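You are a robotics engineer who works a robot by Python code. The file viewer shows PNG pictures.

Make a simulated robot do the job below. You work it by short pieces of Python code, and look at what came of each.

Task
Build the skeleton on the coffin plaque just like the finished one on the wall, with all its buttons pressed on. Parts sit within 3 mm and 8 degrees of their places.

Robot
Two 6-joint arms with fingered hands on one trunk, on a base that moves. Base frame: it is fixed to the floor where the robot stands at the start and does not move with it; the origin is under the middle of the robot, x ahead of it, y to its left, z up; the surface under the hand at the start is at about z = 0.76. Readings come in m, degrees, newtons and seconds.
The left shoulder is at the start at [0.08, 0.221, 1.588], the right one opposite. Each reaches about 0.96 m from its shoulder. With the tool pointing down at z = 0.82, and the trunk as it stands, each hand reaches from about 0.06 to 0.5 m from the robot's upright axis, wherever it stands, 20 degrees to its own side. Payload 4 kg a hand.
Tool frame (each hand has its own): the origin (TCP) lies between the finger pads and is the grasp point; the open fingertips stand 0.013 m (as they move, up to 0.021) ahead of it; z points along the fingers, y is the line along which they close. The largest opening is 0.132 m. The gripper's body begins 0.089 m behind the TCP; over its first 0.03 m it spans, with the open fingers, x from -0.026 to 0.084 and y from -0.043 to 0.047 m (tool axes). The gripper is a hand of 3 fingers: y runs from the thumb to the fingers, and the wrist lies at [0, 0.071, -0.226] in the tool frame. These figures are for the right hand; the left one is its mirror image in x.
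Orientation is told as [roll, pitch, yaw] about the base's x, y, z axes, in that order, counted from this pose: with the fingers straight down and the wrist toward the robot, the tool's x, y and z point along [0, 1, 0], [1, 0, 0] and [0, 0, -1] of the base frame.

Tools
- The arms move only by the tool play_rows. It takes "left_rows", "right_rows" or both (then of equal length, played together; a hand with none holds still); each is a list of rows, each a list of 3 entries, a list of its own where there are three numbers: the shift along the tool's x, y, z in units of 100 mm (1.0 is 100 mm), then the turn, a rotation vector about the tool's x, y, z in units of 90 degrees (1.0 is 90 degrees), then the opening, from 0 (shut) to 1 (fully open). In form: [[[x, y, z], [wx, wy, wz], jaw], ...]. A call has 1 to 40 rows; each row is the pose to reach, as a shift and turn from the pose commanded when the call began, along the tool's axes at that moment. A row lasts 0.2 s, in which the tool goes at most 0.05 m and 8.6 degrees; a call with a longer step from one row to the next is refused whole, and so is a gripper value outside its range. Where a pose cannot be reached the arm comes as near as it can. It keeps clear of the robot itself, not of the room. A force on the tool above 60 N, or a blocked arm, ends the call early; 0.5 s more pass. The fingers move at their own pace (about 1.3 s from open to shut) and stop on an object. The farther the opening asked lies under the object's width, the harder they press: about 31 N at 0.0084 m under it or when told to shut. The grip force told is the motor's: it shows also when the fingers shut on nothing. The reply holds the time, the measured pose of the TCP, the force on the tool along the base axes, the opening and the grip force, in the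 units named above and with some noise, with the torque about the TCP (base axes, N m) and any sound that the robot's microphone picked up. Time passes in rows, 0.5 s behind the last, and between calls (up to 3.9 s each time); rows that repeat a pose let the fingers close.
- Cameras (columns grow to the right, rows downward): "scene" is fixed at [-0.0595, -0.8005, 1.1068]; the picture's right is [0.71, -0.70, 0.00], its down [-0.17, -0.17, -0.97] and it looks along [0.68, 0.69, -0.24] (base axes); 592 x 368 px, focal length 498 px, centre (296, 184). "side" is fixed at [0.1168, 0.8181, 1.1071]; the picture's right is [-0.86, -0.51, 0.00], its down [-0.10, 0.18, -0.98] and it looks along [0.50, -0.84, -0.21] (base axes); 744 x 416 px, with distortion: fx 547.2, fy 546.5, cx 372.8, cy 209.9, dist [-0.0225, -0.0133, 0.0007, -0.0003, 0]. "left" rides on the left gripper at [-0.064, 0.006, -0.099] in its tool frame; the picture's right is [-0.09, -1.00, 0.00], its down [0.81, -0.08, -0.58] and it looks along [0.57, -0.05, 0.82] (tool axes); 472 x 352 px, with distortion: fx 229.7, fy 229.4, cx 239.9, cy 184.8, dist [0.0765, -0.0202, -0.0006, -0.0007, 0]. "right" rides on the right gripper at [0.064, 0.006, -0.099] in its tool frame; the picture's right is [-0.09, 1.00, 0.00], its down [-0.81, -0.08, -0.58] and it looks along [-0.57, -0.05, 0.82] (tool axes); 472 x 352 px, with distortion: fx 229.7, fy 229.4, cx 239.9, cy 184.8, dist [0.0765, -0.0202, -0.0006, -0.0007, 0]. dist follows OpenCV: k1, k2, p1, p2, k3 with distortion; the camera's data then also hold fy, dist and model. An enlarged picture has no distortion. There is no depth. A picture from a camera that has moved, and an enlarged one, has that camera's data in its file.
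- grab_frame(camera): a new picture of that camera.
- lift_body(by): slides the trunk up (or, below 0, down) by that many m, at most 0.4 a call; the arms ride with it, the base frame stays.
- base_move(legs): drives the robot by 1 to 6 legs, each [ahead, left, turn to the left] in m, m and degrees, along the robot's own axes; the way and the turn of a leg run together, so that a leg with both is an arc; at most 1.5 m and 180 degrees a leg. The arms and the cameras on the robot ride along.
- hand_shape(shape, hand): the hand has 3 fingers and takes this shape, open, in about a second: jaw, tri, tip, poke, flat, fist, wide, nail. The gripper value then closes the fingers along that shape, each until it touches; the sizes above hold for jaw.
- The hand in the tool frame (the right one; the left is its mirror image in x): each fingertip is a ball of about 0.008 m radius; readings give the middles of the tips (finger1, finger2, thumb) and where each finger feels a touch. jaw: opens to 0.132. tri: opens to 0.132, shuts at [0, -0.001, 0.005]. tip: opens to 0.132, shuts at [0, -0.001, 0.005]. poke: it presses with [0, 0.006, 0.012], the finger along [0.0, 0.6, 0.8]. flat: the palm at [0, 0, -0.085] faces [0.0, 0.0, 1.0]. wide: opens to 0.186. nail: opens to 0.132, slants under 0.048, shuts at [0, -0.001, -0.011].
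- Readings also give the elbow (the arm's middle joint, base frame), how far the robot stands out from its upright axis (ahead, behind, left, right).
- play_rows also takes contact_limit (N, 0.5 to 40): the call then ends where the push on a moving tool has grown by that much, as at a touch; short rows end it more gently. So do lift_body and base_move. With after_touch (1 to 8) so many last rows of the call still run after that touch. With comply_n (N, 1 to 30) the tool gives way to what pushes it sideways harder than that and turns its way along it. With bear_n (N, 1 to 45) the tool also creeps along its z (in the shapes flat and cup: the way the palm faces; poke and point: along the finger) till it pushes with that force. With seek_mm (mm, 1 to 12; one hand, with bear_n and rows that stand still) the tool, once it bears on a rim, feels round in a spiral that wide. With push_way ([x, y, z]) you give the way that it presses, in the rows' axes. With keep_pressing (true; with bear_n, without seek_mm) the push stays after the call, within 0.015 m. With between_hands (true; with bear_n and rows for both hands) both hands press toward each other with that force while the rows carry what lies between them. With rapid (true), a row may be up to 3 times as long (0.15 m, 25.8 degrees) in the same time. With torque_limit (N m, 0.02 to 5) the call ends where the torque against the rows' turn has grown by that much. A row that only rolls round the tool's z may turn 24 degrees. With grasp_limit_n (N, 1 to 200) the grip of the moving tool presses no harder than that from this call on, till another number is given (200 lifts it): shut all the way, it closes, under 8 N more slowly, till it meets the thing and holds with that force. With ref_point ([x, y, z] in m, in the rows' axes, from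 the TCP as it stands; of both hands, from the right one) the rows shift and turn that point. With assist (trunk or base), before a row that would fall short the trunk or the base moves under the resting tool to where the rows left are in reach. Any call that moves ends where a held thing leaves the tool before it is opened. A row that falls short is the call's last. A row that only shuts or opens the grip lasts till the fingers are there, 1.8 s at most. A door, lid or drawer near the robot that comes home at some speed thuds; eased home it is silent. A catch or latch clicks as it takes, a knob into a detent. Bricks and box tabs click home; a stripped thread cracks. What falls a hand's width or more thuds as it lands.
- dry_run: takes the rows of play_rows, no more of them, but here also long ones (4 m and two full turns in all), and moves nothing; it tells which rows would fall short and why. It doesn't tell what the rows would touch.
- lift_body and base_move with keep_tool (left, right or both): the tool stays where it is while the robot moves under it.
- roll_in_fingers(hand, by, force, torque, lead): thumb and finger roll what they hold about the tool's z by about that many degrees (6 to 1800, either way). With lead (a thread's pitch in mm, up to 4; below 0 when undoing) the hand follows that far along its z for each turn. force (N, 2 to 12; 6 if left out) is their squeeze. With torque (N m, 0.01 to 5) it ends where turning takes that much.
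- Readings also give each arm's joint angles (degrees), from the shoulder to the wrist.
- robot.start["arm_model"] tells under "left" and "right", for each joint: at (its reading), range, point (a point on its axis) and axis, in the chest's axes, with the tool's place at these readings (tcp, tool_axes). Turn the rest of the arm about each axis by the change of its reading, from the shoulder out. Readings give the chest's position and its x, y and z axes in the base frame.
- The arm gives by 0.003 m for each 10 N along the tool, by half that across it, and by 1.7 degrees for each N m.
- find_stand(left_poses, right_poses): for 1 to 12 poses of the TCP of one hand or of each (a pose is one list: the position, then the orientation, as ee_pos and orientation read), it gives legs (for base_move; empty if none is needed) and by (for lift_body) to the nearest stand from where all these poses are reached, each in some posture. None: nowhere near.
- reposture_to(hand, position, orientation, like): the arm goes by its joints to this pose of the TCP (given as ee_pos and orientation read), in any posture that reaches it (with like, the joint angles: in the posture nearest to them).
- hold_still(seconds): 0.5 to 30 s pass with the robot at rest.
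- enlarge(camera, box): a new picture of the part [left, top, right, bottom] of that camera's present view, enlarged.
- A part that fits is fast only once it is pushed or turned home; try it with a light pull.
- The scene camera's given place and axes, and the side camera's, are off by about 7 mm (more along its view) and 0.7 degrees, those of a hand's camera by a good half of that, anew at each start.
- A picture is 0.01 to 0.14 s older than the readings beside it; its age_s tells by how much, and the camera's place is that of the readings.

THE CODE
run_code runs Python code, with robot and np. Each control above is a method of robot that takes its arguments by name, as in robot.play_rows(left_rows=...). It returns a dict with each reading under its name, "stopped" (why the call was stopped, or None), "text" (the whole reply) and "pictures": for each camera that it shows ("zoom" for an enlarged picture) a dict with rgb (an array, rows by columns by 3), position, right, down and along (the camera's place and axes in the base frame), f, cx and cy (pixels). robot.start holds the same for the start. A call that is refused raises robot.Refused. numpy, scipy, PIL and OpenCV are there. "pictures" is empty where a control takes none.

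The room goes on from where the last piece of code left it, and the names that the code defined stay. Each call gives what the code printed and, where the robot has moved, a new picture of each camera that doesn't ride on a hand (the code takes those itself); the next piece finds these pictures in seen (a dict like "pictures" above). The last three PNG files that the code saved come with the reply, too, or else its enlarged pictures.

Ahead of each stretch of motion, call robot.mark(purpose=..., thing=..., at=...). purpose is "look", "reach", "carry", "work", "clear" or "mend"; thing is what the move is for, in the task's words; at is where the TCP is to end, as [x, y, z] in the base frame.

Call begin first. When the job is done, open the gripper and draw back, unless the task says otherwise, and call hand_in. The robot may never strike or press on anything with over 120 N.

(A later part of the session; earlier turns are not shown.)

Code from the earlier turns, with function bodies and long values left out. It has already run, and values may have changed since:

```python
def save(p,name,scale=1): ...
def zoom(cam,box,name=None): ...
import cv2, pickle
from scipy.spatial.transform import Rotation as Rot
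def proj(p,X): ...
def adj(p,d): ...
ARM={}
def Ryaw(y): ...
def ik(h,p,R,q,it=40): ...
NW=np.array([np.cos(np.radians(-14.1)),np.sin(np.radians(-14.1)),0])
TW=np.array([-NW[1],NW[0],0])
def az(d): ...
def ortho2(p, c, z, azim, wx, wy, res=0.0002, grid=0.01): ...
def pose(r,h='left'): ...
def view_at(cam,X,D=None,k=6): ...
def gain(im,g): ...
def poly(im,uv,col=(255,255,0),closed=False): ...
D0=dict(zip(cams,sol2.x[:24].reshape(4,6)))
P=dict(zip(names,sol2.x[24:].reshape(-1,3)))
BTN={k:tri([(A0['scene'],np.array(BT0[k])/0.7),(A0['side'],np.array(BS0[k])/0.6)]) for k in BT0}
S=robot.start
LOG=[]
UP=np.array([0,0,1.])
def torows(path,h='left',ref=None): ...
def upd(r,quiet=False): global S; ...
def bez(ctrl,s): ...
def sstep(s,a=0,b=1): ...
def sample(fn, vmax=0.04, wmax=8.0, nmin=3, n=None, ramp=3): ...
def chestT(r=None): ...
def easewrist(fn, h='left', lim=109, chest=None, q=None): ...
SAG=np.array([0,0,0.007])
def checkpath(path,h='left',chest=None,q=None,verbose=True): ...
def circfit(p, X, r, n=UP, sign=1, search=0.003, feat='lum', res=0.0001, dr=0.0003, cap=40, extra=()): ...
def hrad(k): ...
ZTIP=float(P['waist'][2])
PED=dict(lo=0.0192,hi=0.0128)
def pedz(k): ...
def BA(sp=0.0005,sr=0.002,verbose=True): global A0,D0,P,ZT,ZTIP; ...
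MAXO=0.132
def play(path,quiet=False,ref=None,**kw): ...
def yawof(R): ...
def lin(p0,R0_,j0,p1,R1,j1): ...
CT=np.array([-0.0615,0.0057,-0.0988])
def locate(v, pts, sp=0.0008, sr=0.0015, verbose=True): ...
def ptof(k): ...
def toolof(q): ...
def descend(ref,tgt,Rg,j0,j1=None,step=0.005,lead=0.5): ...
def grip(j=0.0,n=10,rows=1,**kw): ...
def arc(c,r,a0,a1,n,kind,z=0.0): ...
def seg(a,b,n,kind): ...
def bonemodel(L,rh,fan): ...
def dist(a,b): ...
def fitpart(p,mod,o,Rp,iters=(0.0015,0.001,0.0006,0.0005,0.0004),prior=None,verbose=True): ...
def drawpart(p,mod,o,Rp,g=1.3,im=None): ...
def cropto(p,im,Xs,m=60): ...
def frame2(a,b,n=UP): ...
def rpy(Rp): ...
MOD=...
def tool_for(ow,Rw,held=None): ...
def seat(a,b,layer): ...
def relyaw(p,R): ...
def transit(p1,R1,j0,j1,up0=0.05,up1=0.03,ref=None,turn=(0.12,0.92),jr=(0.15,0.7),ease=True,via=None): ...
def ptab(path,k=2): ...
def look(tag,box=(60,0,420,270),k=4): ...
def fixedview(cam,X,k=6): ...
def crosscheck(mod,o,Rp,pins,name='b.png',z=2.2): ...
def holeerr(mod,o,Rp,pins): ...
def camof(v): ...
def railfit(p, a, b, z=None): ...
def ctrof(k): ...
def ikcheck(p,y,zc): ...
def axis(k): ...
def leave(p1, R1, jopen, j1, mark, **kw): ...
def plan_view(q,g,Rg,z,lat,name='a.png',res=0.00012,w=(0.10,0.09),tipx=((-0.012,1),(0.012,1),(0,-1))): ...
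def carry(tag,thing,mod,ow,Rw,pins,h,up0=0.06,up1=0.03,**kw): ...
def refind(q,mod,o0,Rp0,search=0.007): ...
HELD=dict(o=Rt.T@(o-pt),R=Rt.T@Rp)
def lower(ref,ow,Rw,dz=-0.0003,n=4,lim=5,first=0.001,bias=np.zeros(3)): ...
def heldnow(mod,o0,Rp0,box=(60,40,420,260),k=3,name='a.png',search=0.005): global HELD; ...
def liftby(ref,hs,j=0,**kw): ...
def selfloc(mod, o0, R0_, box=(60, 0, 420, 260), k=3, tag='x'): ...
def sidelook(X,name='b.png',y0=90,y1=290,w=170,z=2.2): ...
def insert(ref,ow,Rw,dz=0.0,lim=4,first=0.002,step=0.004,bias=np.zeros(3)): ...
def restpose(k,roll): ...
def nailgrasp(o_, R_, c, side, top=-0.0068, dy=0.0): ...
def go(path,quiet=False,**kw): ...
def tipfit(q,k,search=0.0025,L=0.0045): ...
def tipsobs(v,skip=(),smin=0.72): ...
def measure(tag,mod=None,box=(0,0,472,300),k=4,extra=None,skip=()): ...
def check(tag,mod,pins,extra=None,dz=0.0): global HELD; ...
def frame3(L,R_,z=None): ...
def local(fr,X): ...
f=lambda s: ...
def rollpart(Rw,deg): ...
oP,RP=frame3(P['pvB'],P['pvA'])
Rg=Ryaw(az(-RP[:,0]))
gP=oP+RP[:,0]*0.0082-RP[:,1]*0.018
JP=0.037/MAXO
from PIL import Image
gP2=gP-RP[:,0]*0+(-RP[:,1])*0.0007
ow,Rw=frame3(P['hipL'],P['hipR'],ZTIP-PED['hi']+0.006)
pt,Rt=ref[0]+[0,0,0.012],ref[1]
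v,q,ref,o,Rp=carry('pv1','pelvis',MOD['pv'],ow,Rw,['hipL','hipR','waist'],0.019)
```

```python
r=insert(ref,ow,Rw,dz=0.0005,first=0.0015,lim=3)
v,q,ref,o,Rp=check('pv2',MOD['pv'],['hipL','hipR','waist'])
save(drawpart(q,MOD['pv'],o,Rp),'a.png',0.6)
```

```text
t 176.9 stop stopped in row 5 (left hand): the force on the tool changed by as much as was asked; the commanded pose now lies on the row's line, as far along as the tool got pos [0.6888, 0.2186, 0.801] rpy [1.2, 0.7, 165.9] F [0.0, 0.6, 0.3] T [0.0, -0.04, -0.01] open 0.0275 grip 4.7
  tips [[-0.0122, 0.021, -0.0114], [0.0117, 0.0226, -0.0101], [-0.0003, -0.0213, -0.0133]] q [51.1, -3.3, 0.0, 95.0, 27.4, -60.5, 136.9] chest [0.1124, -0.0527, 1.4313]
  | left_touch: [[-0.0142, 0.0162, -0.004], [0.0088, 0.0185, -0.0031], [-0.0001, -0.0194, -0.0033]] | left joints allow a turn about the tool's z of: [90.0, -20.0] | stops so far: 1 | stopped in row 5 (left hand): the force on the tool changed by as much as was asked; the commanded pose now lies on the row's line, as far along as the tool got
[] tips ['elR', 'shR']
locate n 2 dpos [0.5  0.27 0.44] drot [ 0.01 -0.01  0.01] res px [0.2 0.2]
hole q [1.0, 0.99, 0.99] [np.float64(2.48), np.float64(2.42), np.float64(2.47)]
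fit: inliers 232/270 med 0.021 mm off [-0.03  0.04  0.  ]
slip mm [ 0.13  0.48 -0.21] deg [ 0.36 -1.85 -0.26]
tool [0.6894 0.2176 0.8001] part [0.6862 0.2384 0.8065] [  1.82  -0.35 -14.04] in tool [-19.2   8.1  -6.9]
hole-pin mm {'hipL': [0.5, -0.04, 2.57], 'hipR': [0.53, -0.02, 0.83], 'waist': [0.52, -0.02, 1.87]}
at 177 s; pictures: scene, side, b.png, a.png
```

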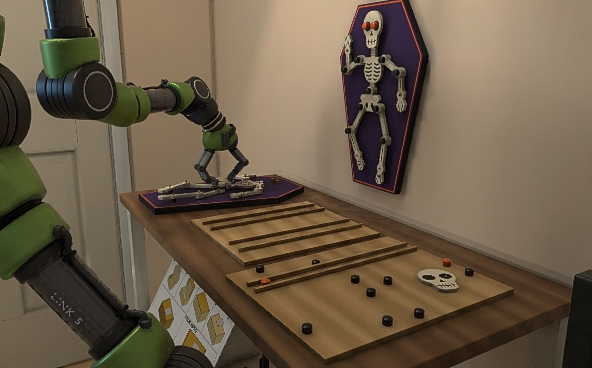

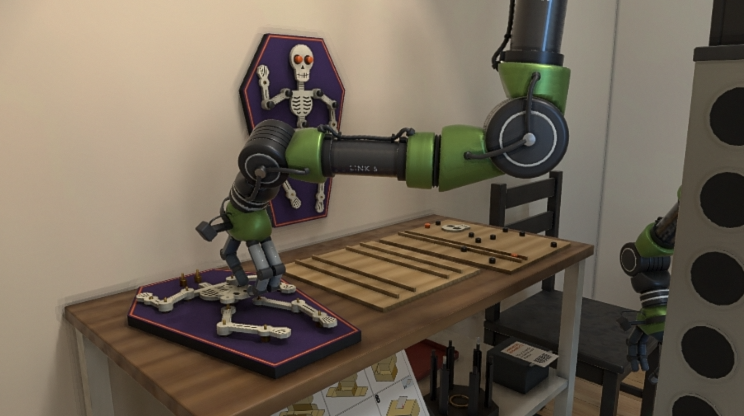

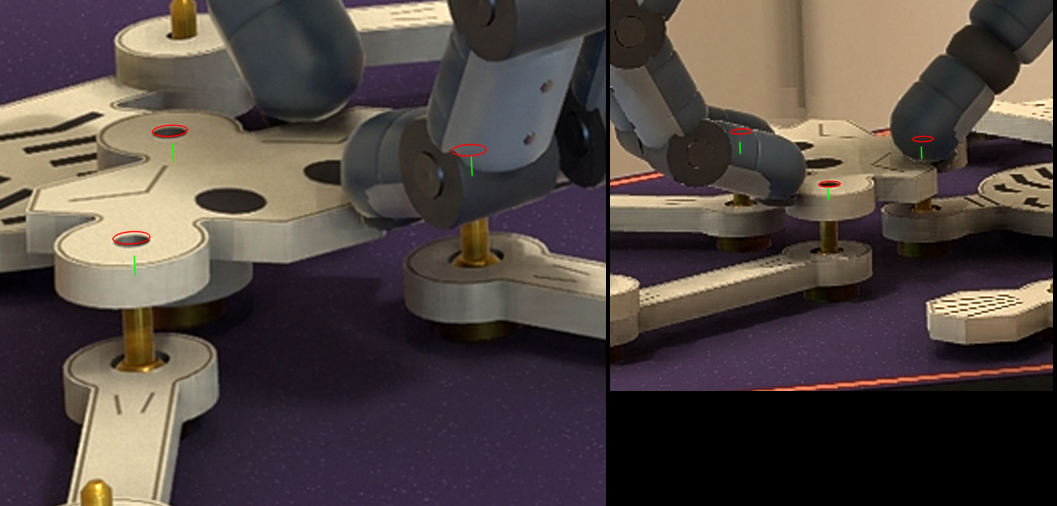

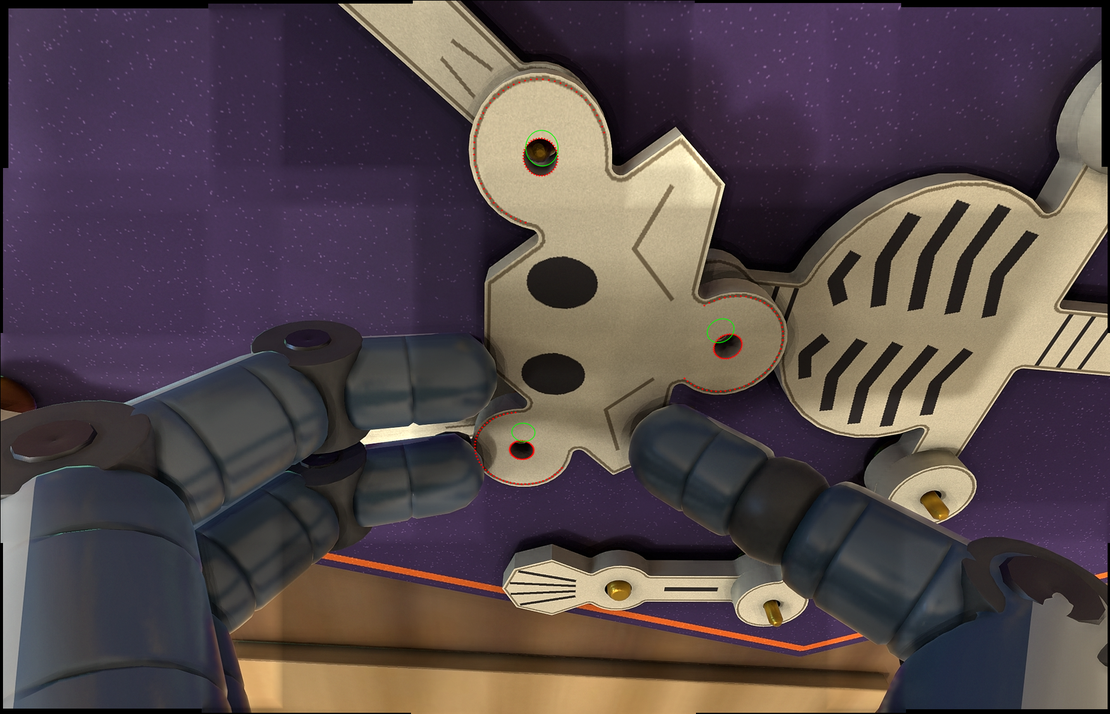

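```python
r=insert(ref,ow,Rw,dz=0.0005,first=0.0003,lim=4,step=0.003,bias=np.array([-0.0001,0,0]))
v,q,ref,o,Rp=check('pv3',MOD['pv'],['hipL','hipR','waist'])
save(drawpart(q,MOD['pv'],o,Rp),'a.png',0.6)
```

```text
t 178.5 stop None pos [0.6868, 0.2181, 0.7924] rpy [3.0, 0.4, 166.0] F [1.5, 0.1, 0.9] T [0.04, 0.02, 0.01] open 0.0271 grip 4.9
  tips [[-0.0122, 0.021, -0.0114], [0.0117, 0.0226, -0.0101], [-0.0003, -0.0213, -0.0133]] q [52.0, -2.6, 0.0, 92.7, 29.2, -60.8, 135.8] chest [0.1128, -0.0529, 1.4313]
  | left_touch: [[-0.0137, 0.0162, -0.0032], [0.0087, 0.0179, -0.0027], [0.0003, -0.0195, -0.0025]] | left joints allow a turn about the tool's z of: [90.0, -20.0] | stops so far: 1
[] tips ['elR']
locate n 1 dpos [-0.11 -0.12  0.09] drot [-0.  0.  0.] res px [0.]
hole q [0.57, 0.53, 0.64] [np.float64(2.5), np.float64(2.49), np.float64(2.48)]
fit: inliers 171/270 med 0.033 mm off [-0.03  0.06  0.  ]
slip mm [ 0.03 -0.28  0.1 ] deg [-0.26  0.2  -0.03]
tool [0.6878 0.219  0.7919] part [0.685  0.2399 0.7977] [ -0.14   0.34 -14.03] in tool [-19.2   7.8  -6.8]
hole-pin mm {'hipL': [-0.78, 1.41, -7.24], 'hipR': [-0.76, 1.4, -7.06], 'waist': [-0.77, 1.42, -7.41]}
at 179 s; pictures: scene, side, b.png, a.png
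```

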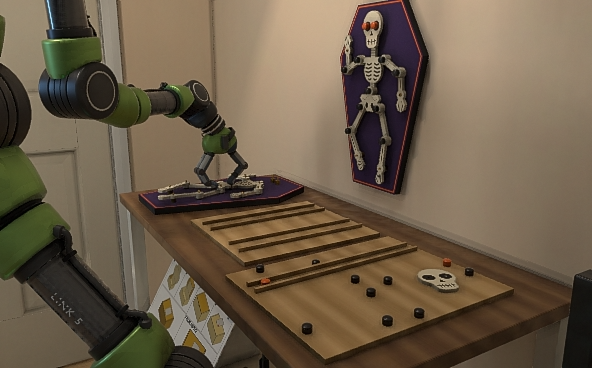

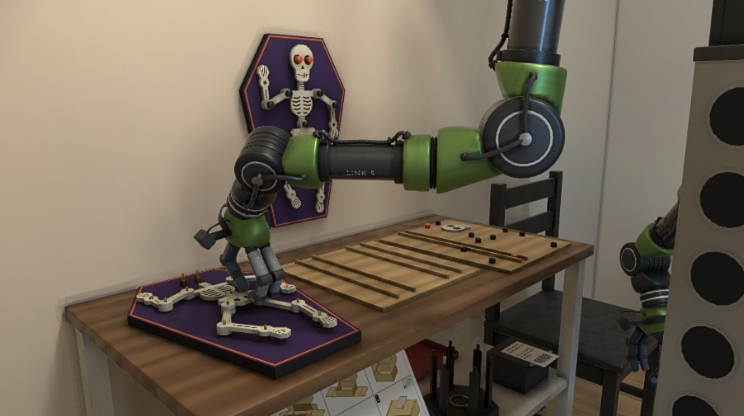

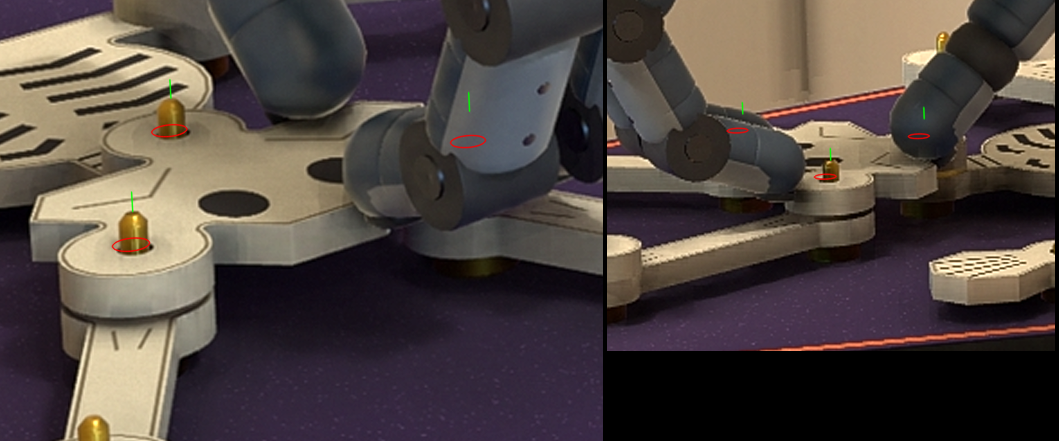

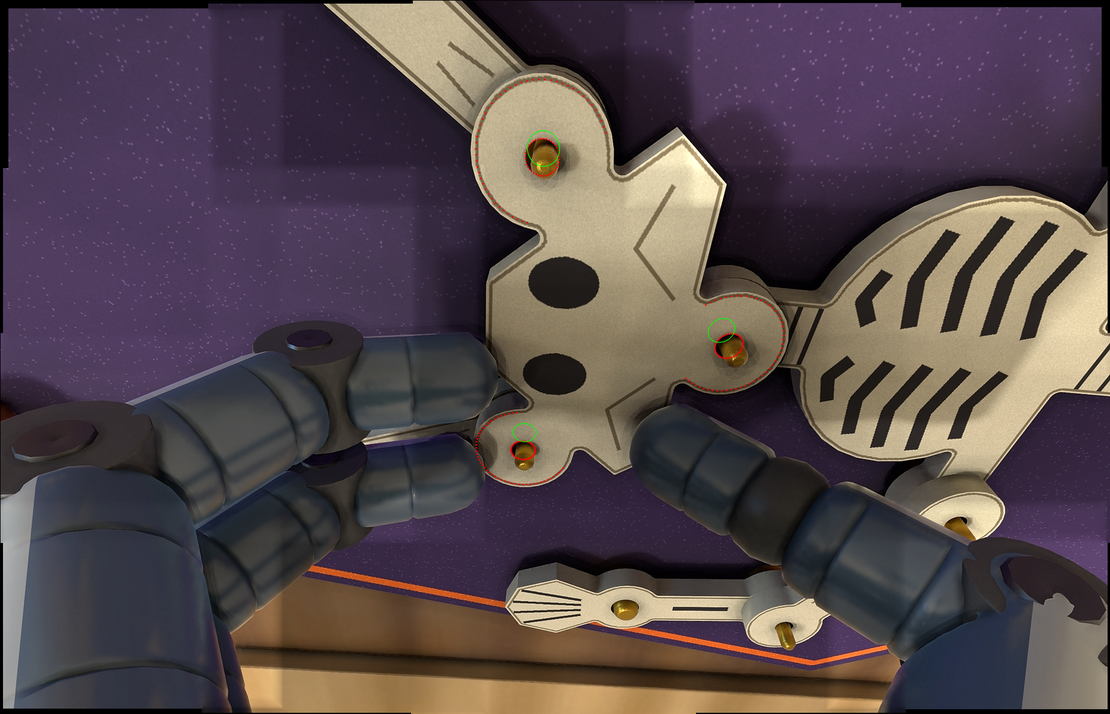

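```python
print([k for k in S.keys()])
seenk=set()
for s in LOG:
    if 'left_fingertips' in s or True:
        ks=[k for k in s if 'tip' in k and 'left' in k]
        if not ks: continue
        t=s[ks[0]]; t=np.array(list(t.values())) if isinstance(t,dict) else np.array(t)
        op=[s[k] for k in s if 'left' in k and 'open' in k][0]
        g=[s[k] for k in s if 'left' in k and 'grip' in k and 'force' in k]
        key=(round(op,3),round(float(t[0,2]),3))
        if key in seenk or (g and g[0]>0.5): continue
        seenk.add(key); print(round(s.get('time',0),1),op,np.round(t*1000,1).tolist())
Image.new('RGB',(8,8)).save('z.png')
```

```text
['stopped', 'text', 't', 'left_ee_pos', 'left_orientation', 'left_contact_force', 'left_ft_torque', 'left_opening', 'left_grasp_force', 'left_shape', 'left_fingertips', 'left_touch', 'left_joint angles', 'left_elbow', 'right_ee_pos', 'right_orientation', 'right_contact_force', 'right_ft_torque', 'right_opening', 'right_grasp_force', 'right_shape', 'right_fingertips', 'right_joint angles', 'right_elbow', "left joints allow a turn about the tool's z of", 'trunk travel left (down, up)', 'robot x, y, heading', 'stands out', 'chest position', 'chest axes', 'stops so far']
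0 0.0325 [[-12.8, 23.9, 4.7], [12.3, 24.5, 5.5], [-0.4, -25.0, 3.6]]
0 0.01 [[-11.8, 14.4, 4.5], [12.3, 13.5, 4.9], [0.3, -10.7, 3.2]]
0 0.0088 [[-11.8, 14.4, 4.5], [12.3, 12.8, 4.8], [0.3, -10.7, 3.2]]
0 0.0306 [[-11.8, 23.2, 6.2], [11.9, 23.4, 5.4], [0.2, -24.5, 3.8]]
0 0.0279 [[-12.5, 22.1, 5.5], [12.7, 22.5, 4.6], [0.4, -23.2, 3.9]]
0 0.0148 [[-11.6, 11.0, 3.1], [11.8, 16.8, 4.7], [-0.3, -12.4, 2.8]]
0 0.0078 [[-11.6, 7.9, 3.7], [12.2, 13.0, 5.0], [1.0, -8.5, 2.2]]
0 0.1185 [[-11.8, 67.1, 5.1], [11.8, 67.3, 5.0], [0.4, -67.5, 3.6]]
0 0.131 [[-11.4, 74.4, 4.7], [11.5, 74.5, 4.8], [0.4, -76.1, 3.4]]
0 0.027 [[-12.8, 21.8, -10.7], [11.7, 21.5, -10.7], [-0.1, -21.8, -12.2]]
0 0.0215 [[-12.0, 19.5, -11.4], [11.9, 19.0, -10.8], [-0.4, -19.9, -12.8]]
0 0.1289 [[-11.7, 68.6, 5.9], [12.3, 69.3, 5.7], [1.3, -72.8, 4.8]]
0 0.0976 [[-11.9, 57.2, 6.0], [12.6, 57.0, 5.0], [0.2, -57.1, 3.8]]
0 0.094 [[-12.4, 55.4, 5.2], [12.0, 56.1, 4.6], [0.2, -56.3, 4.3]]
0 0.0805 [[-12.0, 49.2, 4.9], [11.8, 49.3, 4.8], [-0.7, -49.5, 3.8]]
0 0.057 [[-11.7, 38.7, 5.4], [11.9, 36.4, 4.6], [0.2, -35.7, 4.2]]
0 0.1233 [[-13.0, 70.8, 4.8], [11.6, 71.1, 5.3], [0.3, -70.7, 3.8]]
0 0.0096 [[-11.9, 11.2, -11.2], [12.7, 11.7, -12.1], [-0.1, -12.4, -14.0]]
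0 0.0091 [[-11.9, 12.5, -10.6], [11.9, 11.5, -11.1], [-0.1, -14.3, -11.9]]
0 0.0067 [[-12.3, 10.7, -11.0], [12.5, 11.0, -11.1], [0.7, -12.0, -12.7]]
0 0.0049 [[-11.9, 9.8, -11.1], [11.9, 9.6, -10.9], [-0.6, -11.0, -13.4]]
0 0.0156 [[-12.5, 16.5, -10.9], [11.8, 15.6, -10.8], [-0.6, -16.9, -12.3]]
0 0.0039 [[-12.5, 9.5, -11.0], [12.5, 10.0, -11.3], [0.4, -9.9, -13.1]]
0 0.0015 [[-12.6, 9.9, -9.9], [11.5, 9.6, -10.1], [-0.1, -9.2, -12.3]]
0 0.0151 [[-12.7, 14.8, -9.6], [12.8, 16.9, -10.9], [-0.4, -17.0, -11.6]]
0 0.0058 [[-12.6, 10.5, -10.9], [11.8, 11.2, -11.5], [0.0, -10.3, -13.4]]
0 0.1223 [[-11.1, 68.8, 5.4], [12.0, 68.5, 4.8], [1.0, -70.6, 4.0]]
0 0.1319 [[-12.1, 73.5, 4.5], [12.0, 73.8, 5.0], [-0.6, -74.8, 3.7]]
0 0.1091 [[-11.8, 61.8, 4.5], [12.3, 61.7, 4.9], [-0.1, -63.5, 3.3]]
0 0.0958 [[-11.6, 56.7, 4.8], [12.2, 53.9, 5.4], [-0.1, -55.9, 4.0]]
0 0.0953 [[-11.7, 56.8, 4.9], [11.7, 53.6, 4.9], [0.7, -56.4, 4.9]]
0 0.1213 [[-12.3, 68.7, 4.6], [12.0, 69.0, 5.2], [0.1, -70.2, 4.3]]
0 0.1316 [[-12.0, 74.2, 4.6], [12.0, 74.4, 4.9], [0.6, -74.8, 3.5]]
0 0.0086 [[-12.6, 12.0, -10.4], [12.0, 12.9, -11.2], [-0.5, -13.0, -11.7]]
0 0.0035 [[-12.1, 10.2, -9.9], [12.0, 10.2, -11.6], [0.3, -10.5, -13.5]]
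0 0.0146 [[-12.3, 15.9, -11.3], [11.9, 16.2, -9.8], [0.6, -16.7, -11.9]]
0 0.0024 [[-11.8, 9.3, -11.1], [12.1, 9.5, -9.7], [0.2, -10.3, -12.2]]
0 0.0347 [[-12.2, 26.5, -9.2], [12.4, 26.3, -11.0], [-1.1, -27.4, -10.9]]
0 0.0367 [[-11.9, 25.9, -10.9], [12.4, 26.3, -11.0], [0.2, -28.2, -12.0]]
0 0.0293 [[-12.2, 20.6, -11.9], [11.5, 23.2, -10.9], [-0.1, -20.1, -13.1]]
0 0.0277 [[-12.2, 21.0, -11.4], [11.5, 23.2, -10.9], [-0.1, -21.5, -13.0]]
at 179 s; pictures: z.png
```

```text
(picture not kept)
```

```python
ps=adj(robot.grab_frame(camera='side')['pictures']['side'],D0['side']); pc_=adj(robot.grab_frame(camera='scene')['pictures']['scene'],D0['scene'])
a=zoom('side',[40,270,164,339]); b=zoom('scene',[492,255,590,316])
def nlines(q,ns,z,ts):
    im=gain(q['rgb'],1.5)
    for n,col in zip(ns,((255,0,0),(0,255,0),(0,0,255))): poly(im,proj(q,np.array([n*NW+t*TW+[0,0,z] for t in ts])),col)
    return im
ia=nlines(adj(a,D0['side']),(0.86,0.87,0.88),0.76,np.linspace(0.3,0.7,9)); ib=nlines(adj(b,D0['scene']),(0.86,0.87,0.88),0.76,np.linspace(-0.5,-0.1,9))
save(np.vstack([cv2.resize(ia,(900,503)),cv2.resize(ib,(900,560))]),'a.png')
oS,RS=frame3(P['skA'],P['skB']); oE,RE=frame3(P['eyeL'],P['eyeR'],0.7961)
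print(oS,az(RS[:,0]),oE,az(RE[:,0]),oE@NW)
for th in (95,100,105,110):
    for zc in (1.345,1.385,1.40):
        print(th,zc,ikcheck(np.r_[(oS+0.001*RS[:,0])[:2],0.768],az(RS[:,0])+th,zc),ikcheck(np.r_[(oE+0.001*RE[:,0])[:2],0.79],az(RE[:,0])+th,zc))
print(ARM['left']['rng'], S['trunk travel left (down, up)'])
```

```text
[ 0.6136 -0.4397  0.7759] 56.58107514489844 [0.8522 0.1968 0.7961] -14.046166564610235 0.7785459770524447
95 1.345 {'D': 0.669, 'q6': 56, 'q7': -138, 'rel': -146, 'wall': 119} {'D': 0.682, 'q6': 104, 'q7': 69, 'rel': 65, 'wall': 3}
95 1.385 {'D': 0.69, 'q6': 49, 'q7': -133, 'rel': -146, 'wall': 119} {'D': 0.702, 'q6': 97, 'q7': 64, 'rel': 65, 'wall': 3}
95 1.4 {'D': 0.699, 'q6': 46, 'q7': -131, 'rel': -146, 'wall': 119} {'D': 0.71, 'q6': 93, 'q7': 61, 'rel': 65, 'wall': 3}
100 1.345 {'D': 0.672, 'q6': 58, 'q7': -132, 'rel': -141, 'wall': 119} {'D': 0.677, 'q6': 102, 'q7': 74, 'rel': 70, 'wall': 3}
100 1.385 {'D': 0.693, 'q6': 51, 'q7': -126, 'rel': -141, 'wall': 119} {'D': 0.697, 'q6': 95, 'q7': 68, 'rel': 70, 'wall': 3}
100 1.4 {'D': 0.702, 'q6': 48, 'q7': -124, 'rel': -141, 'wall': 119} {'D': 0.705, 'q6': 92, 'q7': 66, 'rel': 70, 'wall': 3}
105 1.345 {'D': 0.676, 'q6': 60, 'q7': -126, 'rel': -135, 'wall': 119} {'D': 0.672, 'q6': 100, 'q7': 78, 'rel': 75, 'wall': 5}
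105 1.385 {'D': 0.697, 'q6': 53, 'q7': -120, 'rel': -135, 'wall': 119} {'D': 0.692, 'q6': 93, 'q7': 73, 'rel': 75, 'wall': 5}
105 1.4 {'D': 0.705, 'q6': 50, 'q7': -117, 'rel': -135, 'wall': 119} {'D': 0.7, 'q6': 90, 'q7': 71, 'rel': 75, 'wall': 5}
110 1.345 {'D': 0.679, 'q6': 63, 'q7': -120, 'rel': -130, 'wall': 119} {'D': 0.667, 'q6': 97, 'q7': 82, 'rel': 80, 'wall': 7}
110 1.385 {'D': 0.701, 'q6': 55, 'q7': -114, 'rel': -130, 'wall': 119} {'D': 0.687, 'q6': 91, 'q7': 77, 'rel': 80, 'wall': 7}
110 1.4 {'D': 0.709, 'q6': 52, 'q7': -111, 'rel': -130, 'wall': 119} {'D': 0.695, 'q6': 89, 'q7': 75, 'rel': 80, 'wall': 7}
[[-107.  107.]
 [ -66.  124.]
 [   2.  147.]
 [-164.  164.]
 [-115.  115.]
 [-172.  172.]] [-0.684, 0.156]
at 179 s; pictures: a.png
```

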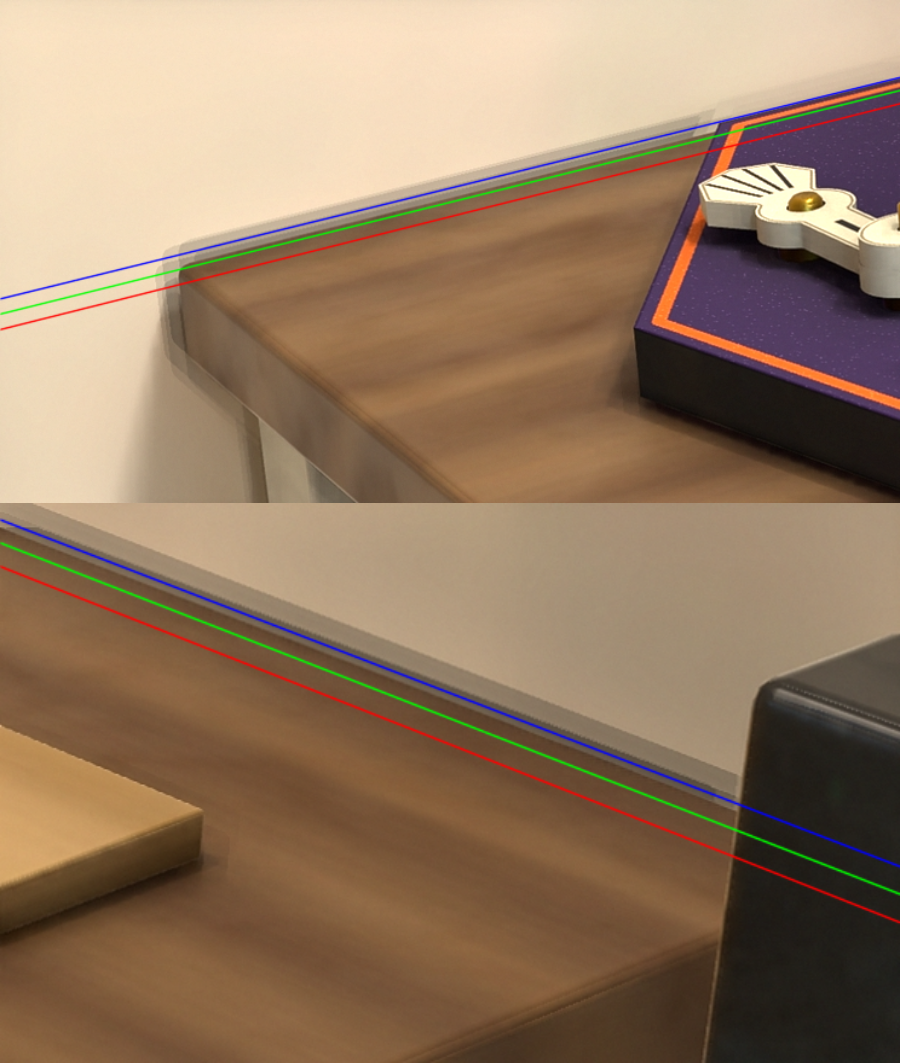

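```python
pt,Rt=ref
ims=[]
for cam in ('side','scene'):
    X=pt+Rt@np.array([-0.06,0,-0.11]); qv=view_at(cam,X); im=gain(qv['rgb'],1.5)
    for x,col in ((-0.084,(255,0,0)),(-0.094,(0,255,0))):
        for y in (-0.009,0.021):
            poly(im,proj(qv,pt+np.array([[x,y,-0.089],[x,y,-0.13]])@Rt.T),col)
        for z in (-0.089,-0.13):
            poly(im,proj(qv,pt+np.array([[x,-0.009,z],[x,0.021,z]])@Rt.T),col)
    u,v_=proj(qv,pt+Rt@CT); cv2.circle(im,(int(u),int(v_)),3,(255,255,0),1)
    ims.append(cv2.resize(im,(1000,int(1000*im.shape[0]/im.shape[1]))))
save(np.vstack(ims),'a.png'); print(CT)
```

```text
[-0.0615  0.0057 -0.0988]
at 179 s; pictures: a.png
```

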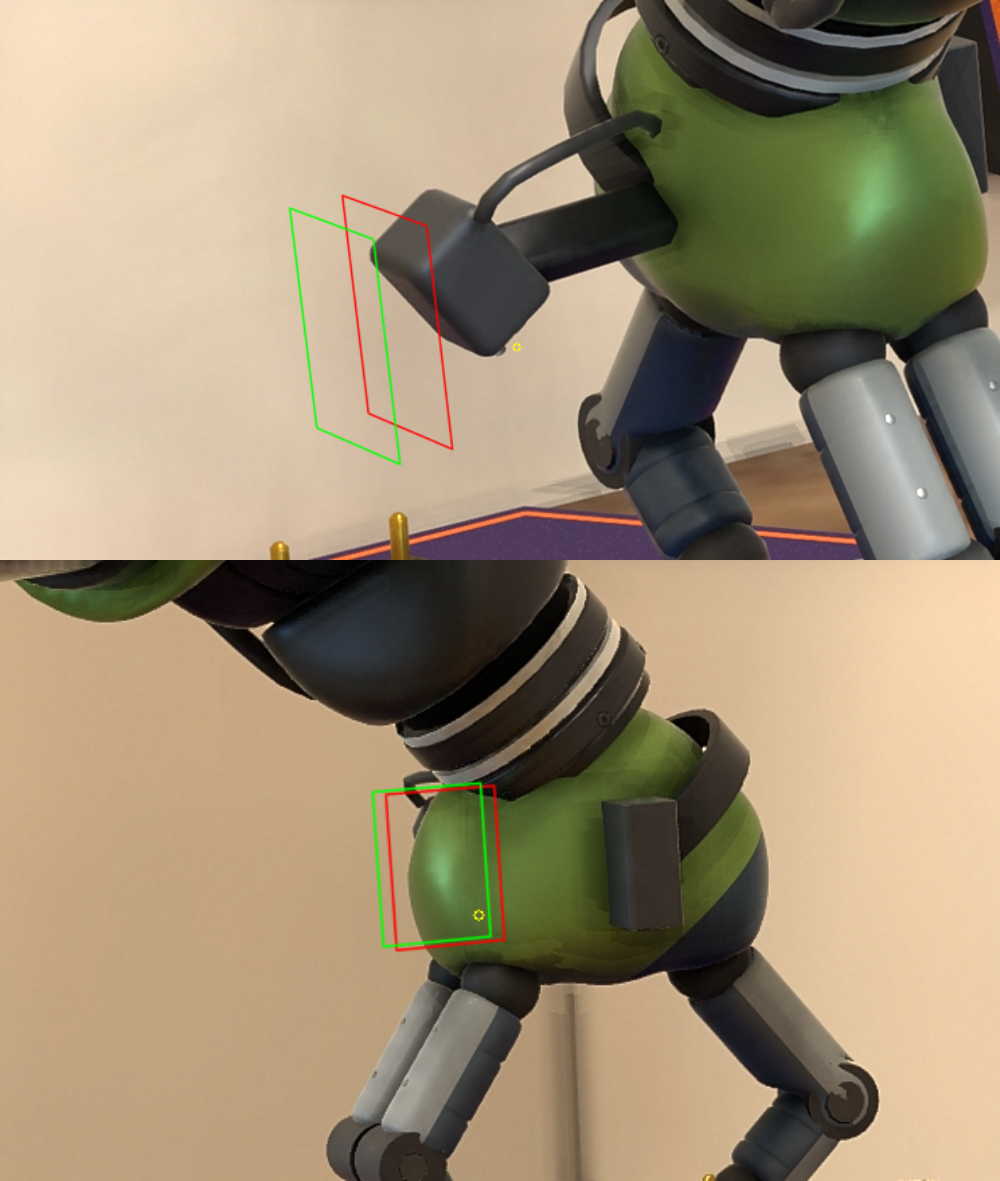

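```python
HP=[((-0.084,-0.006,-0.113),0.0),((-0.084,0.018,-0.113),0.0),((-0.066,0.006,-0.099),0.012),((0,0,-0.11),0.047),((0,0.071,-0.226),0.06),((0,0.035,-0.17),0.045),
    ((0.012,0.035,0.005),0.009),((-0.012,0.035,0.005),0.009),((0,-0.035,0.005),0.009),((0.012,0.062,-0.03),0.012),((-0.012,0.062,-0.03),0.012),((0,-0.062,-0.03),0.012)]
def clear(path,extra=()):
    gw=gz=9; 
    for i,(p,R,j) in enumerate(path):
        for c,r in list(HP)+list(extra):
            X=p+R@np.array(c); lim=0.833 if -0.06-r<X@TW<0.215+r else 0.872
            g=lim-X@NW-r
            if g<gw: gw,iw=g,i
    zs=[min((p+R@np.array(c))[2]-r for c,r in list(HP)+list(extra)) for p,R,j in path]
    lean=[np.degrees(np.arccos(-R[2,2])) for p,R,j in path]
    print('wall gap %.0f mm at row %d'%(gw*1000,iw),'low z',np.round(np.array(zs[::3])*1000).astype(int).tolist(),'lean',np.round(lean[::3]).astype(int).tolist())
def transit2(p1,R1,j0,j1,up0=0.05,up1=0.03,ref=None,turn=(0.12,0.92),jr=(0.15,0.7),via=None,wmax=8.2,chest=None,q=None,vmax=0.042,lin=0.0):
    p0,Rr=ref or pose(S); (r0,a0),(r1,a1)=relyaw(p0,Rr),relyaw(p1,R1); dy=(r1+a1)-(r0+a0); y0=yawof(Rr)
    t0=Rot.from_matrix(Ryaw(y0).T@Rr).as_rotvec(); t1=Rot.from_matrix(Ryaw(y0+dy).T@R1).as_rotvec()
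    zt=max(p0[2]+up0,p1[2]+up1); A=np.r_[p0[:2],zt]; B=np.r_[p1[:2],zt]
    ctrl=[p0,A,A]+([] if via is None else [np.asarray(x) for x in via])+[B,B,p1]
    def fn(s):
        u=sstep(s,*turn); return bez(ctrl,s),Ryaw(y0+dy*u)@Rot.from_rotvec(t0*(1-u)+t1*u).as_matrix(),j0+(j1-j0)*sstep(s,*jr)
    pc,Rc=chest or chestT(); fn=easewrist(fn,lim=111,chest=(pc-SAG,Rc),q=q)
    return sample(fn,vmax=vmax,wmax=wmax,ramp=3)
TH=105; cS=oS+0.001*RS[:,0]; RgS=Ryaw(az(RS[:,0])+TH); cE=oE+0.001*RE[:,0]; RgE=Ryaw(az(RE[:,0])+TH)
pc,Rc=chestT()
for dzc in (0.046,0.086):
    print('--- lower by',dzc)
    p1=np.r_[cS[:2],0.768+0.022+dzc]
    path=transit2(p1,RgS,0.28,0.42,up0=0.07,up1=0.0,wmax=11.5,turn=(0.1,0.97)); Q,m,E=checkpath(path); clear(path)
    ch=(pc-[0,0,dzc],Rc); r0=(np.r_[cS[:2],0.78],RgS); q0,_=ik('left',Rc.T@(r0[0]-ch[0]),Rc.T@RgS,Q[-1])
    for tn,via in (((0.1,0.92),None),((0.05,0.7),None),((0.05,0.6),None)):
        pth=transit2(np.r_[cE[:2],0.812]-0.008*NW,RgE,0,0,up0=0.06,up1=0.03,ref=r0,chest=ch,q=q0,wmax=10,turn=tn,via=via); checkpath(pth,chest=ch,q=q0); clear(pth)
ptab(path,3)
Image.new('RGB',(8,8)).save('z.png')
```

```text
--- lower by 0.046
rows 36 ikerr 0.0000 margins [ 56.  63.  44. 123.   3.  31.] maxstep [4. 5. 8. 6. 7. 9.] end [ -35.   36.   46.  -33.  -57. -123.]
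wall gap 96 mm at row 35 low z [789, 829, 837, 842, 841, 834, 829, 831, 838, 843, 840, 833] lean [3, 3, 2, 1, 13, 24, 30, 28, 16, 3, 0, 0]
rows 34 ikerr 0.0000 margins [ 62.  73.  45. 124.   4.  46.] maxstep [3. 4. 8. 5. 7. 7.] end [ 45.  34.  53.  39. -98.  77.]
wall gap 18 mm at row 33 low z [777, 812, 819, 822, 819, 812, 807, 806, 810, 816, 817, 798] lean [0, 0, 0, 3, 16, 28, 34, 35, 29, 17, 1, 0]
rows 37 ikerr 0.0000 margins [ 62.  79.  44. 123.   1.  49.] maxstep [4. 4. 7. 5. 6. 8.] end [ 45.  34.  53.  39. -98.  77.]
wall gap 1 mm at row 29 low z [777, 803, 811, 815, 812, 807, 806, 811, 819, 825, 824, 819, 798] lean [0, 0, 0, 5, 17, 27, 30, 27, 18, 6, 0, 0, 0]
rows 39 ikerr 0.0000 margins [ 62.  80.  35. 123.  -1.  49.] maxstep [5. 4. 7. 6. 6. 9.] end [ 45.  34.  53.  39. -98.  77.]
wall gap 1 mm at row 31 low z [777, 800, 808, 812, 811, 807, 808, 814, 822, 824, 825, 824, 815] lean [0, 0, 0, 4, 12, 21, 24, 19, 10, 2, 0, 0, 0]
--- lower by 0.086
rows 37 ikerr 0.0000 margins [ 56.  63.  42. 122.   3.  31.] maxstep [4. 5. 7. 6. 7. 9.] end [ -35.   34.   56.  -30.  -63. -128.]
wall gap 96 mm at row 36 low z [788, 838, 848, 854, 855, 849, 843, 844, 851, 860, 862, 862, 862] lean [3, 3, 2, 1, 13, 25, 32, 32, 23, 8, 1, 0, 0]
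rows 35 ikerr 0.0000 margins [ 62.  70.  40. 122.   5.  42.] maxstep [3. 5. 8. 5. 6. 8.] end [  45.   34.   61.   39. -103.   81.]
wall gap 18 mm at row 34 low z [777, 811, 818, 821, 819, 811, 805, 803, 806, 813, 817, 805] lean [0, 0, 0, 6, 21, 33, 41, 42, 38, 28, 11, 0]
rows 37 ikerr 0.0000 margins [ 62.  76.  47. 121.   2.  44.] maxstep [4. 3. 6. 6. 6. 8.] end [  45.   34.   61.   39. -103.   81.]
wall gap 6 mm at row 29 low z [777, 803, 811, 814, 809, 803, 803, 808, 817, 824, 824, 820, 798] lean [0, 0, 2, 11, 25, 35, 38, 34, 25, 12, 1, 0, 0]
rows 40 ikerr 0.0000 margins [ 62.  83.  50. 121.  -0.  44.] maxstep [5. 3. 6. 6. 6. 8.] end [  45.   34.   61.   39. -103.   81.]
wall gap 1 mm at row 32 low z [777, 800, 807, 810, 807, 802, 803, 810, 819, 823, 825, 824, 819, 798] lean [0, 0, 2, 9, 21, 30, 32, 28, 19, 7, 0, 0, 0, 0]
[[687, 218, 803, 3, 0, 166], [681, 166, 853, 3, 0, 146], [674, 101, 863, 2, 0, 112], [666, 30, 868, -1, 1, 79], [658, -45, 872, -12, -5, 48], [650, -111, 873, -17, -19, 18], [644, -167, 874, -9, -31, -15], [639, -218, 875, 7, -31, -54], [633, -270, 875, 15, -18, -88], [627, -327, 876, 8, -3, -116], [621, -382, 876, 1, 0, -148], [616, -424, 876, 0, 0, 178], [614, -439, 876, 0, 0, 162], [614, -439, 876, 0, 0, 162]]
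at 179 s; pictures: z.png
```

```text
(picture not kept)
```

```python
SH=np.array([0.286,0.103,0])
for zc in (1.35,1.36):
  for b in ('b6','o2','b7'):
    a=az(BTN[b]-SH)
    print(zc,b,[ (lambda d:(d['rel'],d['D'],d['q6'],d['q7']))(ikcheck(np.r_[BTN[b][:2],0.782],a+r,zc)) for r in (110,125,140,150,160)])
for k in ('eyeL','eyeR','shL','shR','elL','elR','waist','hipL','hipR','knL','knR'):
    a=az(P[k]-SH); print(k,round(a),round(np.linalg.norm((P[k]-SH)[:2]),3),[ (lambda d:(d['rel'],d['D'],d['q6'],d['q7'],d['wall']))(ikcheck(np.r_[P[k][:2],0.81],a+r,1.35)) for r in (90,110,130,150)])
Image.new('RGB',(8,8)).save('z.png')
```

```text
1.35 b6 [(104, 0.744, 66, 88), (120, 0.728, 56, 99), (136, 0.716, 50, 119), (147, 0.709, 48, 133), (158, 0.704, 45, 148)]
1.35 o2 [(104, 0.717, 70, 91), (120, 0.701, 65, 108), (136, 0.689, 58, 125), (147, 0.682, 54, 137), (158, 0.677, 51, 151)]
1.35 b7 [(104, 0.687, 78, 98), (119, 0.672, 70, 112), (135, 0.659, 63, 128), (146, 0.653, 59, 140), (157, 0.648, 56, 152)]
1.36 b6 [(104, 0.748, 65, 87), (120, 0.733, 55, 99), (136, 0.72, 46, 115), (147, 0.714, 45, 131), (158, 0.709, 42, 147)]
1.36 o2 [(104, 0.721, 65, 86), (120, 0.706, 63, 106), (136, 0.694, 57, 124), (147, 0.687, 53, 136), (158, 0.682, 49, 150)]
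1.36 b7 [(104, 0.692, 76, 96), (119, 0.677, 69, 111), (135, 0.664, 62, 127), (146, 0.658, 57, 139), (157, 0.653, 54, 152)]
eyeL 11 0.58 [(83, 0.66, 97, 87, 10), (103, 0.638, 87, 104, 23), (124, 0.619, 76, 123, 42), (146, 0.604, 67, 143, 43)]
eyeR 8 0.568 [(83, 0.65, 98, 88, 8), (103, 0.629, 88, 105, 21), (124, 0.609, 77, 123, 40), (146, 0.594, 68, 144, 43)]
shL 17 0.531 [(82, 0.618, 102, 90, 83), (102, 0.596, 91, 107, 98), (124, 0.577, 80, 124, 113), (146, 0.562, 71, 145, 113)]
shR 8 0.493 [(82, 0.586, 104, 92, 78), (102, 0.565, 93, 108, 91), (123, 0.546, 82, 125, 110), (145, 0.532, 72, 145, 113)]
elL 22 0.538 [(82, 0.624, 101, 90, 108), (103, 0.603, 90, 106, 125), (124, 0.584, 79, 124, 135), (146, 0.569, 70, 144, 135)]
elR 4 0.453 [(81, 0.552, 107, 93, 102), (101, 0.532, 95, 109, 114), (122, 0.514, 84, 125, 131), (145, 0.5, 74, 145, 139)]
waist 16 0.453 [(81, 0.552, 107, 93, 148), (101, 0.532, 95, 109, 164), (122, 0.513, 84, 125, 179), (145, 0.499, 74, 145, 179)]
hipL 22 0.438 [(81, 0.54, 108, 93, 188), (101, 0.52, 96, 109, 205), (122, 0.502, 84, 125, 215), (145, 0.488, 74, 145, 215)]
hipR 15 0.408 [(80, 0.516, 109, 93, 184), (100, 0.496, 97, 109, 199), (121, 0.478, 85, 125, 215), (144, 0.465, 75, 145, 215)]
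knL 31 0.42 [(80, 0.525, 108, 93, 254), (100, 0.506, 96, 109, 274), (122, 0.488, 85, 125, 274), (144, 0.474, 75, 145, 274)]
knR 17 0.337 [(78, 0.462, 111, 93, 253), (98, 0.444, 99, 107, 268), (119, 0.427, 86, 124, 283), (143, 0.415, 75, 143, 283)]
at 179 s; pictures: z.png
```

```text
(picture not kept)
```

```python
TH=108; RgS=Ryaw(az(RS[:,0])+TH); RgE=Ryaw(az(RE[:,0])+TH); DZC=0.09
JO=0.036/MAXO; JS=0.056/MAXO
p0,Rr=pose(S); p1=np.r_[cS[:2],0.796+DZC]
path=[(p0,Rr,JO)]+transit2(p1,RgS,JO,JS,up0=0.08,up1=0.0,wmax=11.2,turn=(0.1,0.97),jr=(0.4,0.8)); checkpath(path); clear(path); ptab(path[:5],1)
print(robot.dry_run(left_rows=torows(path))['text'][:300])
robot.mark(purpose='reach',thing='skull',at=[float(cS[0]),float(cS[1]),0.769])
if len(path)<=40:
    r=play(path,rapid=True)
    if r['stopped'] is None:
        r=upd(robot.lift_body(by=-DZC))
        print(S['right_ee_pos'])
v=look('sk0',(60,0,420,270),3); save(v,'a.png',0.9)
```

```text
rows 38 ikerr 0.0000 margins [ 56.  63.  40. 121.   3.  31.] maxstep [4. 5. 7. 6. 7. 9.] end [ -35.   35.   57.  -32.  -66. -126.]
wall gap 95 mm at row 37 low z [778, 836, 854, 861, 865, 861, 854, 852, 856, 866, 871, 872, 872] lean [3, 3, 3, 1, 9, 22, 32, 35, 30, 16, 3, 0, 0]
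[[687, 218, 792, 3, 0, 166], [687, 218, 804, 3, 0, 166], [686, 214, 828, 3, 0, 166], [684, 191, 851, 3, 0, 158], [681, 168, 859, 3, 0, 147], [681, 168, 859, 3, 0, 147]]
left hand would fall short: row 37 (row 37: the arm is stretched; short by 0.006 m and 278.0 degrees; another posture of the arm reaches the last pose; with assist the robot looks for a place from which the rows are in reach)
left fingertips at the last pose, as now bent (base frame): [[0.601, -0.42
t 188.1 stop None pos [0.6175, -0.4378, 0.8877] rpy [0.0, 0.3, 164.8] F [0.4, -0.3, -0.5] T [0.03, -0.03, 0.0] open 0.0554 grip 0.1
  tips [[-0.0113, 0.0363, -0.006], [0.0122, 0.0367, -0.0047], [-0.0002, -0.037, -0.0062]] q [-34.9, 33.5, 0.0, 58.5, -31.8, -66.1, -125.4] chest [0.1125, -0.0551, 1.4324]
  | left joints allow a turn about the tool's z of: [30.0, -50.0] | stops so far: 1
t 189.9 stop None pos [0.6169, -0.4383, 0.7982] rpy [0.0, 0.3, 164.8] F [-0.3, 0.8, -0.4] T [0.0, 0.03, 0.02] open 0.0554 grip 0.1
  tips [[-0.0113, 0.0363, -0.006], [0.0122, 0.0367, -0.0047], [-0.0002, -0.037, -0.0062]] q [-34.9, 33.5, 0.0, 58.6, -31.7, -66.2, -125.4] chest [0.1123, -0.0557, 1.3414]
  | stops so far: 1
[0.1392, -0.3617, 0.4504]
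at 190 s; pictures: scene, side, a.png
```

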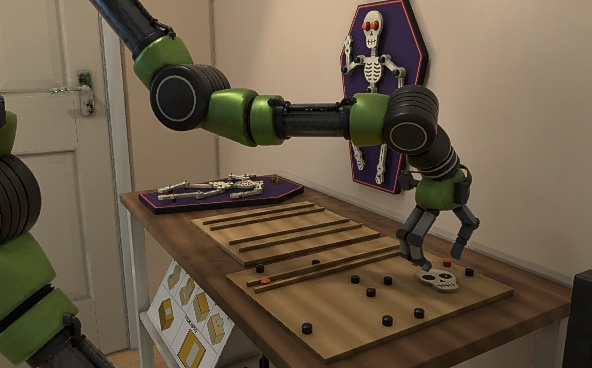

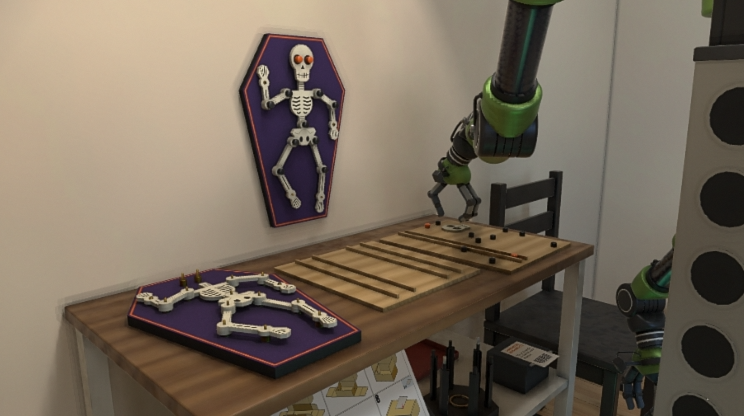

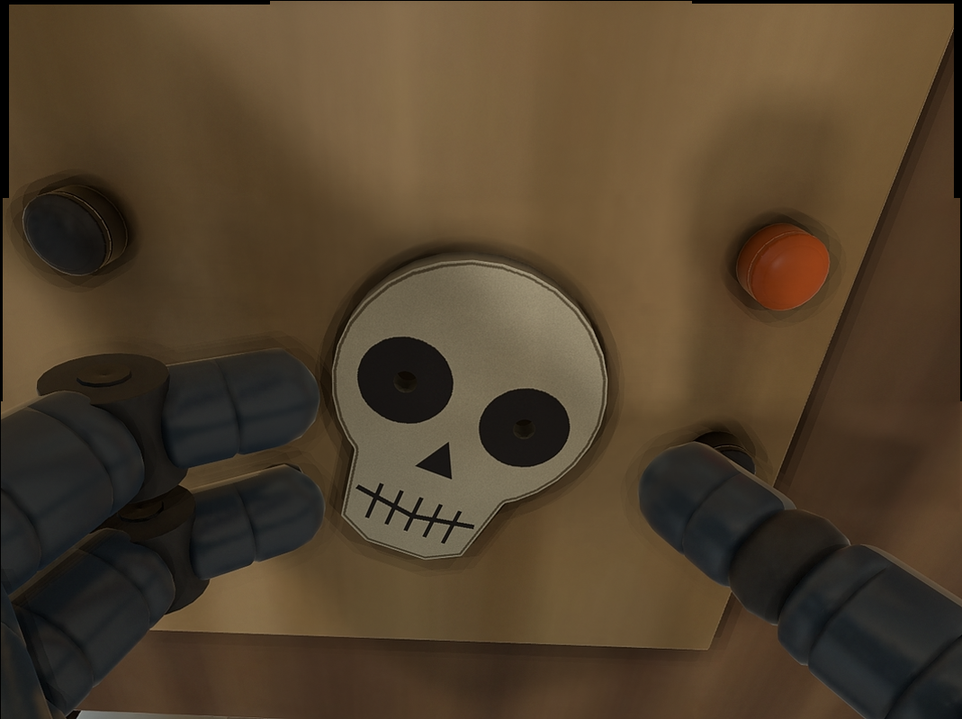

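```python
v=look('sk1',(120,60,360,240),5); q=adj(v,D0['left'])
cs=[circfit(q,P[k],0.010,UP,1,search=0.005) for k in ('skA','skB')]
print([(c['X'],round(c['q'],2),round(c['r']*1000,2)) for c in cs], np.linalg.norm(cs[0]['X']-cs[1]['X']), np.linalg.norm(P['eyeL']-P['eyeR']))
o_,R_=frame3(cs[0]['X'],cs[1]['X']); print(o_,az(R_[:,0]),toolof(q)[0])
im=gain(ortho2(q,o_-0.008*R_[:,0],o_[2],az(R_[:,0]),0.09,0.08,0.0001,grid=0.01),1.5); save(im,'a.png')
```

```text
[(array([ 0.6035, -0.4322,  0.7759]), 1.0, np.float64(9.99)), (array([ 0.6266, -0.4478,  0.7759]), 1.0, np.float64(10.0))] 0.027868594792606675 0.027867689424106952
[ 0.6151 -0.44    0.7759] 55.934272308151485 [ 0.6187 -0.4387  0.7974]
at 190 s; pictures: a.png
```

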